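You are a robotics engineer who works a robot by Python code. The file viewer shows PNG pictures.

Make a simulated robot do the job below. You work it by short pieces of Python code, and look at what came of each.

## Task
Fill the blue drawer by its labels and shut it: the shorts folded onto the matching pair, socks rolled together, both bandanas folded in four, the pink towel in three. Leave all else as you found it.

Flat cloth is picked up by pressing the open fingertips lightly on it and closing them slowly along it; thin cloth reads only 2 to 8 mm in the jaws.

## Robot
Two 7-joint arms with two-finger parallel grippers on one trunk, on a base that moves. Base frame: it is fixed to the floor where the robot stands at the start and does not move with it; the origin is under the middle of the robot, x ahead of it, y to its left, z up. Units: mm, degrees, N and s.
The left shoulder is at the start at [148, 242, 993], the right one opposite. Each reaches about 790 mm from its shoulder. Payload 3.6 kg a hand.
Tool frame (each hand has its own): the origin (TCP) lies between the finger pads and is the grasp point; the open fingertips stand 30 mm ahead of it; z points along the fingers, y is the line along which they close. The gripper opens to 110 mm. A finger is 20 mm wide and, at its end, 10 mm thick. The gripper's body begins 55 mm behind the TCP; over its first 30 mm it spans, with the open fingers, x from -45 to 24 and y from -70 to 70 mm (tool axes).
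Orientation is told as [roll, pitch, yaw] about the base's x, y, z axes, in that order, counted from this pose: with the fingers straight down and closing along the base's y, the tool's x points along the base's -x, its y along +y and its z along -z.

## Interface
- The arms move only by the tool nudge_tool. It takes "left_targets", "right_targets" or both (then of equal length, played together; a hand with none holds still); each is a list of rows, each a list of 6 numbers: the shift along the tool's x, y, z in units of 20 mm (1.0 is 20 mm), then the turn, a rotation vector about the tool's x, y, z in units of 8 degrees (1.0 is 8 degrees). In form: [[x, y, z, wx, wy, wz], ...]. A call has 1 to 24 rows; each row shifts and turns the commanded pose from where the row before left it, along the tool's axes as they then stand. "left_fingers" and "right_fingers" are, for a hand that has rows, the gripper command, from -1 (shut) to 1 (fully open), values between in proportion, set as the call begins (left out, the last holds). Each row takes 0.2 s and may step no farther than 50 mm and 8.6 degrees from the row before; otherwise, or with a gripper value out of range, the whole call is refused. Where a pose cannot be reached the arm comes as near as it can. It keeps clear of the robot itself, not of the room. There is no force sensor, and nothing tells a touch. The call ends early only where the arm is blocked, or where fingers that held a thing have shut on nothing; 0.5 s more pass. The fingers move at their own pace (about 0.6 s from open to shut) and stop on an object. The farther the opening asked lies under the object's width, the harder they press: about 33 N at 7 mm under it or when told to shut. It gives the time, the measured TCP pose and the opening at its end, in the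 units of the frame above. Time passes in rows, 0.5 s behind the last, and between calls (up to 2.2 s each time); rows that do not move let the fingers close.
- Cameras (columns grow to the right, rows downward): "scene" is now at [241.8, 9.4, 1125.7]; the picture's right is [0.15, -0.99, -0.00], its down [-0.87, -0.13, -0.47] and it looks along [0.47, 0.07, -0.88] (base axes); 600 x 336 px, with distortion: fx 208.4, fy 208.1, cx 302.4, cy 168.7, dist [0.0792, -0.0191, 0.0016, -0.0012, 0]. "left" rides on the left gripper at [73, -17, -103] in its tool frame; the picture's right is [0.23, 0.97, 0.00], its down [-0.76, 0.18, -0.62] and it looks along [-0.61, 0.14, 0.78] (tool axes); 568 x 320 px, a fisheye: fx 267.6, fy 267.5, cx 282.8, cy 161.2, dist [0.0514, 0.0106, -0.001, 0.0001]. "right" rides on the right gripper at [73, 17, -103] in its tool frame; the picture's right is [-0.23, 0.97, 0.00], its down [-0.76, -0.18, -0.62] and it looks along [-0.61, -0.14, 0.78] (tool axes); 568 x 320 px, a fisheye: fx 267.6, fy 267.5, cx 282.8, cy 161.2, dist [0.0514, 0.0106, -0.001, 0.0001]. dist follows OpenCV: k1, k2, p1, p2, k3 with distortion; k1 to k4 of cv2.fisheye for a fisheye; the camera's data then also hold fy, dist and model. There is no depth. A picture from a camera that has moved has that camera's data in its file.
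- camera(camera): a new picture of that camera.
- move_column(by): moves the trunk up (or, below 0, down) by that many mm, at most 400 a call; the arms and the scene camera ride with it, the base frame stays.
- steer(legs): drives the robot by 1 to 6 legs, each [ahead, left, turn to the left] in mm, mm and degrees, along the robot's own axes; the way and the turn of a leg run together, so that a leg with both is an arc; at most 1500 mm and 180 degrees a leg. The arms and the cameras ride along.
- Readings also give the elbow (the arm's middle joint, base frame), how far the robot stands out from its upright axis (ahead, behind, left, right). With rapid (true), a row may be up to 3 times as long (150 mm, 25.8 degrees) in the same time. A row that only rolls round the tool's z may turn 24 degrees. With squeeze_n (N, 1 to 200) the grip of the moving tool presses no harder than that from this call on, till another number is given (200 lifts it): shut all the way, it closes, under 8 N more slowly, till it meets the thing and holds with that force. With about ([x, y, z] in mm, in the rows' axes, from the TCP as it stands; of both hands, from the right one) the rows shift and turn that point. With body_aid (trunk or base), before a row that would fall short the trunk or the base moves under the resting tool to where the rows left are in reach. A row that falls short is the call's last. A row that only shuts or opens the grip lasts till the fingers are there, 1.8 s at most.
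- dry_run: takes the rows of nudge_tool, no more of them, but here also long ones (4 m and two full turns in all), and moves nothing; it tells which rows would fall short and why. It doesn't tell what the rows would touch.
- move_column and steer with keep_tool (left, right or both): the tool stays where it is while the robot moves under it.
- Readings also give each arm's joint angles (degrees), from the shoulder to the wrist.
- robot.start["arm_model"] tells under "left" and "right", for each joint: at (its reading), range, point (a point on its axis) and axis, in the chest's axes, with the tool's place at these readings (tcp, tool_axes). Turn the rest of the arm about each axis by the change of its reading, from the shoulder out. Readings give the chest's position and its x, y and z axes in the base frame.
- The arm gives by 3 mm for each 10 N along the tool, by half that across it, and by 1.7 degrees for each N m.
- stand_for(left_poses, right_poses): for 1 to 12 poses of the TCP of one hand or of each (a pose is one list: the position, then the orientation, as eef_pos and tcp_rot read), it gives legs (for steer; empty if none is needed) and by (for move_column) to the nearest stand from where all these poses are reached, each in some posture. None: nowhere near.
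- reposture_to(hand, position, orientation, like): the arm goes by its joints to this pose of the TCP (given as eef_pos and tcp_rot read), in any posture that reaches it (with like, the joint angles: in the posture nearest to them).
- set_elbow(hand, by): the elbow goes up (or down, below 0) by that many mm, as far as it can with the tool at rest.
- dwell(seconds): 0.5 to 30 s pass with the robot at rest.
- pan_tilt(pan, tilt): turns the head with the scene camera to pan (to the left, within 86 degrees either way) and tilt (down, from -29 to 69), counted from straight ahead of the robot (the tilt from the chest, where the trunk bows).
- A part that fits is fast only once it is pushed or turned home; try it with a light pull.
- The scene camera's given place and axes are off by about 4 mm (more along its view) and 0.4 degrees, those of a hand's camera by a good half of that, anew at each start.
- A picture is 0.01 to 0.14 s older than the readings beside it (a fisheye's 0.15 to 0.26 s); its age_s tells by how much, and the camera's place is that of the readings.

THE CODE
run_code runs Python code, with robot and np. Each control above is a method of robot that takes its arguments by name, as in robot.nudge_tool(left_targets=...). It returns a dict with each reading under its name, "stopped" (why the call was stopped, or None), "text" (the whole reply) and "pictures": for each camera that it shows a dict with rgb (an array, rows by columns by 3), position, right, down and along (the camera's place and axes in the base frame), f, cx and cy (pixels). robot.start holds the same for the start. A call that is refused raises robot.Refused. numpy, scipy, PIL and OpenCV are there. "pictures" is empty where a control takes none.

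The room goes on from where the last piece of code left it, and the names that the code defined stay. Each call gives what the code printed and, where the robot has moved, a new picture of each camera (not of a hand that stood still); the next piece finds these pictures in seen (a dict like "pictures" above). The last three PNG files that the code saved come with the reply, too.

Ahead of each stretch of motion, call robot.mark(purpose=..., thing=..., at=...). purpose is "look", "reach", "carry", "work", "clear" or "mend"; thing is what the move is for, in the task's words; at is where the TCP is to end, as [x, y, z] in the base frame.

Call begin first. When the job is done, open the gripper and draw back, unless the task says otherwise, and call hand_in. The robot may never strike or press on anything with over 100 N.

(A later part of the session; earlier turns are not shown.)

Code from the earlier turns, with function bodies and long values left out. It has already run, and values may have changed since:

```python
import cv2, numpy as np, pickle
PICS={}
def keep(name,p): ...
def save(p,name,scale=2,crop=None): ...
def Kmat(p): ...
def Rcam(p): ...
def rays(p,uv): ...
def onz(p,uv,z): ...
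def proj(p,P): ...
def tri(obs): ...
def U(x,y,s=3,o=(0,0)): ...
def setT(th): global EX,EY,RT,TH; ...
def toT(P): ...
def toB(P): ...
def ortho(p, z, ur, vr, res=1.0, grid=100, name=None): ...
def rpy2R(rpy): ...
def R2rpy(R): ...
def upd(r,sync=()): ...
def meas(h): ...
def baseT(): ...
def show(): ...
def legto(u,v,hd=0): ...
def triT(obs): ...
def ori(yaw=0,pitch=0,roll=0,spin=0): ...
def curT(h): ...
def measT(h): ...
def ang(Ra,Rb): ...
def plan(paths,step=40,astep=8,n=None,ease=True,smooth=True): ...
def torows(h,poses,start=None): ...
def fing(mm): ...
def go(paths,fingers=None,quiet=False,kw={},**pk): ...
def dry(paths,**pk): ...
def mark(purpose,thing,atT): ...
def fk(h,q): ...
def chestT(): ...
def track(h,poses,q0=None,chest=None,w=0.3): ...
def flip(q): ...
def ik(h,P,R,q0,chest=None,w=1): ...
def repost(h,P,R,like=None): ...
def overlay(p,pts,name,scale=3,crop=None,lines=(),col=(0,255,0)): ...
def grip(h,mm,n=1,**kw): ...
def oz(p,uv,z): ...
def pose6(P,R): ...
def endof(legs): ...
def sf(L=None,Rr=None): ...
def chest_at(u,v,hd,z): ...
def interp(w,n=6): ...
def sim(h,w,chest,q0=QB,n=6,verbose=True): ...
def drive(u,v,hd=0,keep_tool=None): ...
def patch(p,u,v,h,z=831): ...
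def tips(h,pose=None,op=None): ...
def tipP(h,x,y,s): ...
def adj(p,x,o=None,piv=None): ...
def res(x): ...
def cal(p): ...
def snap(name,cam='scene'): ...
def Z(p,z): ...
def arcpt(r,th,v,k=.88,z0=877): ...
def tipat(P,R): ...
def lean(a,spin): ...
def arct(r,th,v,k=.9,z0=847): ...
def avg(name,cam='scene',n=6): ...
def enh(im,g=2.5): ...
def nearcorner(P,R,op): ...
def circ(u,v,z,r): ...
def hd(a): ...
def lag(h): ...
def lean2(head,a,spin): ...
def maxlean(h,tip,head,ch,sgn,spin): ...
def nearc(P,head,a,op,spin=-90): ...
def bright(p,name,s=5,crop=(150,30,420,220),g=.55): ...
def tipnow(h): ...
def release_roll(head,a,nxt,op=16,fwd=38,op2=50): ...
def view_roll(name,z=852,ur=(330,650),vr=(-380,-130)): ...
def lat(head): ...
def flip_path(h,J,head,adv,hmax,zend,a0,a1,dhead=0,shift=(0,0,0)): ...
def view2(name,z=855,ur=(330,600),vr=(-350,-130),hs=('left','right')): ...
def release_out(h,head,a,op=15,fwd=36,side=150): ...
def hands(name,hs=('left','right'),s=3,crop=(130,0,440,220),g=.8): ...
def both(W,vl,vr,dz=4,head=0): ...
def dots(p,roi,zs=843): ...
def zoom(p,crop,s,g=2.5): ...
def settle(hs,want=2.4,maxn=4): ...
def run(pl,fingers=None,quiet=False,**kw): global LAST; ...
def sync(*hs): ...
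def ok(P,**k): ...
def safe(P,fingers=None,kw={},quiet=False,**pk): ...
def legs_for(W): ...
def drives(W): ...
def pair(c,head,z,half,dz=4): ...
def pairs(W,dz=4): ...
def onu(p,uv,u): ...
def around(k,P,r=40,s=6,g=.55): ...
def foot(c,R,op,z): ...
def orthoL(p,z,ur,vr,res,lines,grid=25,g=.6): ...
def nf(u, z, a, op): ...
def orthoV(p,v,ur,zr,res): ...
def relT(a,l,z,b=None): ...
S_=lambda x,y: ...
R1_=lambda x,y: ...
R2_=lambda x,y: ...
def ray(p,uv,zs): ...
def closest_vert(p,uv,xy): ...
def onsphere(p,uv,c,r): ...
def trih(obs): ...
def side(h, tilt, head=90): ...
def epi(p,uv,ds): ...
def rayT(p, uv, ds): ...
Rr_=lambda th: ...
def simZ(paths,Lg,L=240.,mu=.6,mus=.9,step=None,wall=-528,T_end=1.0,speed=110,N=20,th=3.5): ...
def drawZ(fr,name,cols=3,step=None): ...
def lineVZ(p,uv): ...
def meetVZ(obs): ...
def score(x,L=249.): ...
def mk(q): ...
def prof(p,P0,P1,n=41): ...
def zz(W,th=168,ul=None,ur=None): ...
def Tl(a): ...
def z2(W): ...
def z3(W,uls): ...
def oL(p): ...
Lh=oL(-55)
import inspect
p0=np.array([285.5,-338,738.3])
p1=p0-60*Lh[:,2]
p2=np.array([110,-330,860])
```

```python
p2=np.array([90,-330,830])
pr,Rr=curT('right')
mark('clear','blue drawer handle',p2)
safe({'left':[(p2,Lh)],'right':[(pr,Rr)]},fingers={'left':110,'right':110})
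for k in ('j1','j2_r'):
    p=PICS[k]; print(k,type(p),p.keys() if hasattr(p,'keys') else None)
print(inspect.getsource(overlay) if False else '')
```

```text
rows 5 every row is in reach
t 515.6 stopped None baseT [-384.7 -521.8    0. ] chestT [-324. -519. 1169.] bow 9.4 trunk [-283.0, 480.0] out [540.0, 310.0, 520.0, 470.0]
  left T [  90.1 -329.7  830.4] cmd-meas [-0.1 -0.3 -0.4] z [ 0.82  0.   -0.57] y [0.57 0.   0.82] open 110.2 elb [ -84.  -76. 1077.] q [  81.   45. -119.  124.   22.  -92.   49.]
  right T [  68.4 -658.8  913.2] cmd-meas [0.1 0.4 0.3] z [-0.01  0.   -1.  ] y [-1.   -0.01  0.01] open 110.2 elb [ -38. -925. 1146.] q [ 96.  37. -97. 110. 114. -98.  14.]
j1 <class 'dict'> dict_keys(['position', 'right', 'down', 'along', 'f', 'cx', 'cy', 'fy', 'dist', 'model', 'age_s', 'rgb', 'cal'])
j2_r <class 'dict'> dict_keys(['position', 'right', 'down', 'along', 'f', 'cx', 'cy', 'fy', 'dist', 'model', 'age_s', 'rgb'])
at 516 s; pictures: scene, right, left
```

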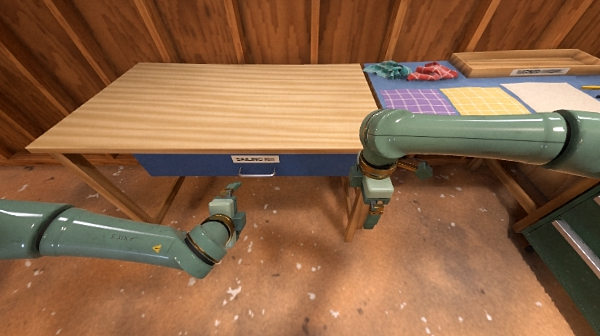

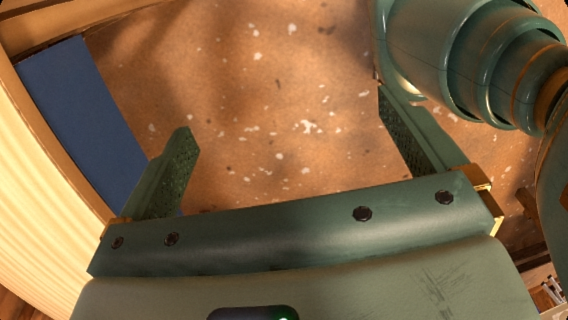

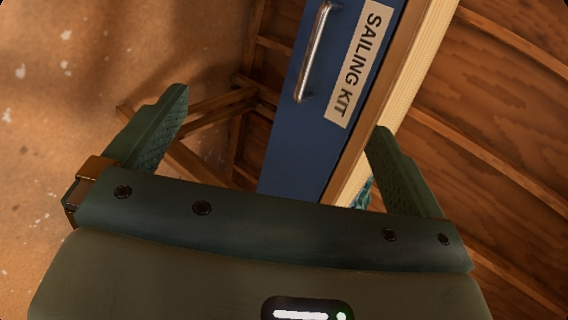

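```python
from PIL import Image
def big(rgb,crop,s): 
    im=Image.fromarray(np.asarray(rgb).astype(np.uint8)).crop(crop); return im.resize((im.width*s,im.height*s),Image.LANCZOS)
a=robot.camera(camera='scene')['pictures']['scene']
big(a['rgb'],(100,120,400,220),4).save('fin_scene.png')
big(PICS['j1']['rgb'],(0,0,600,336),2).save('old_scene.png')
b=robot.camera(camera='left')['pictures']['left']
big(b['rgb'],(200,0,500,230),4).save('fin_left.png')
```

```text
at 516 s; pictures: fin_scene.png, old_scene.png, fin_left.png
```

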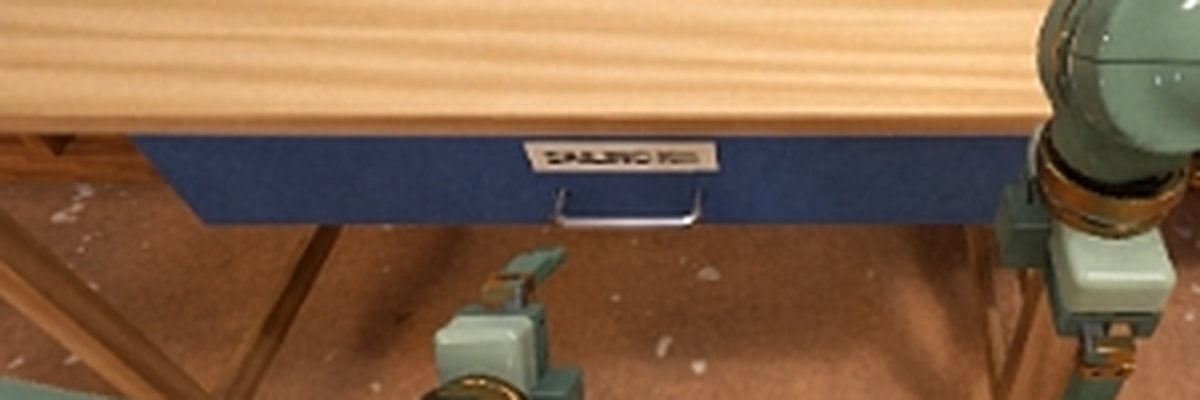

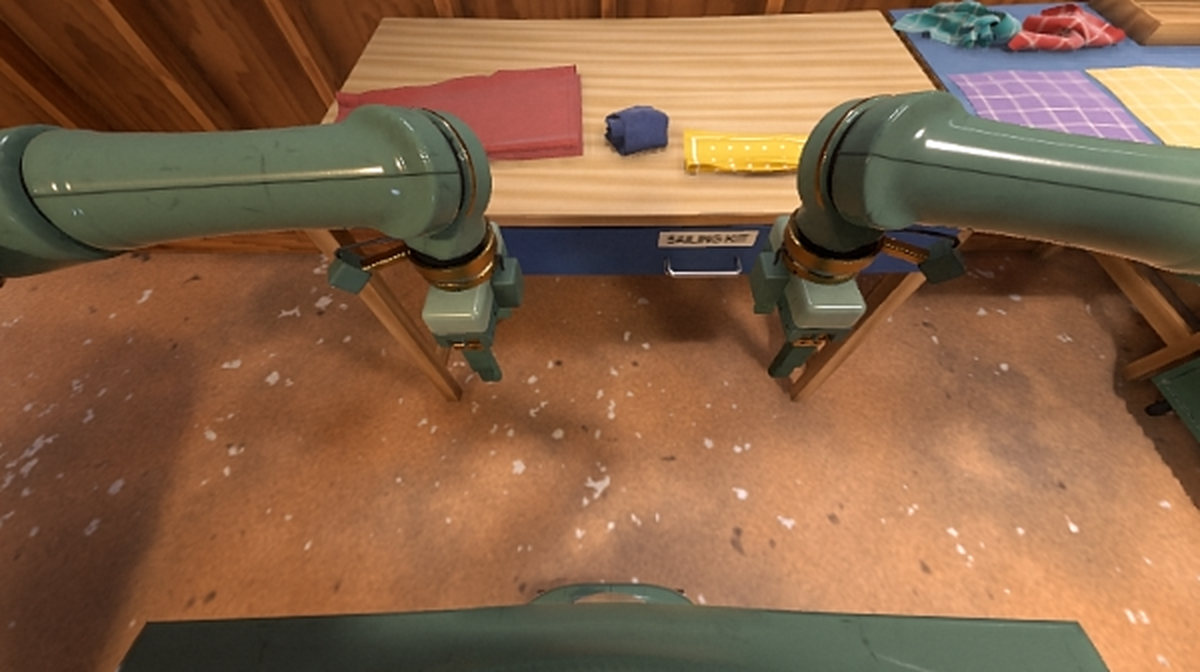

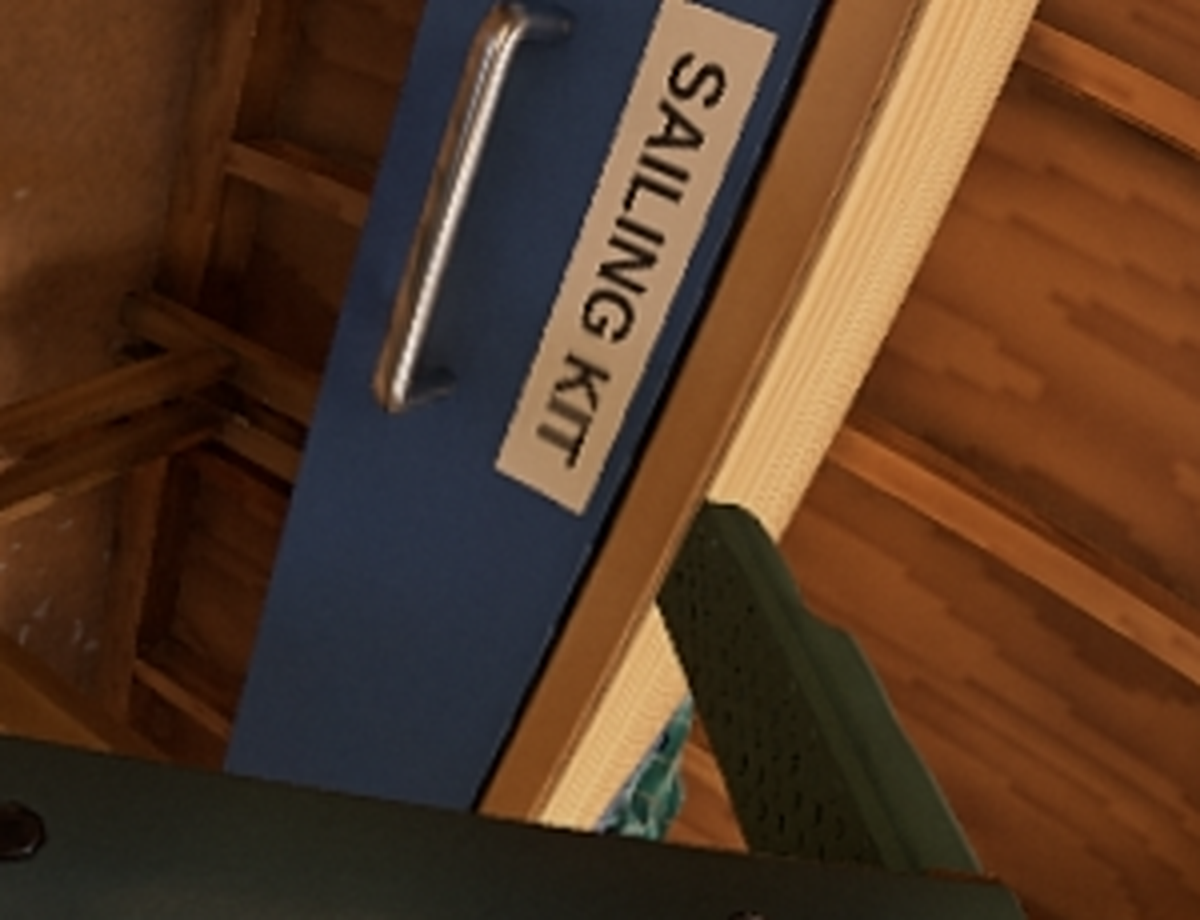

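Request:
hand_in()

```text
Handed in.
```

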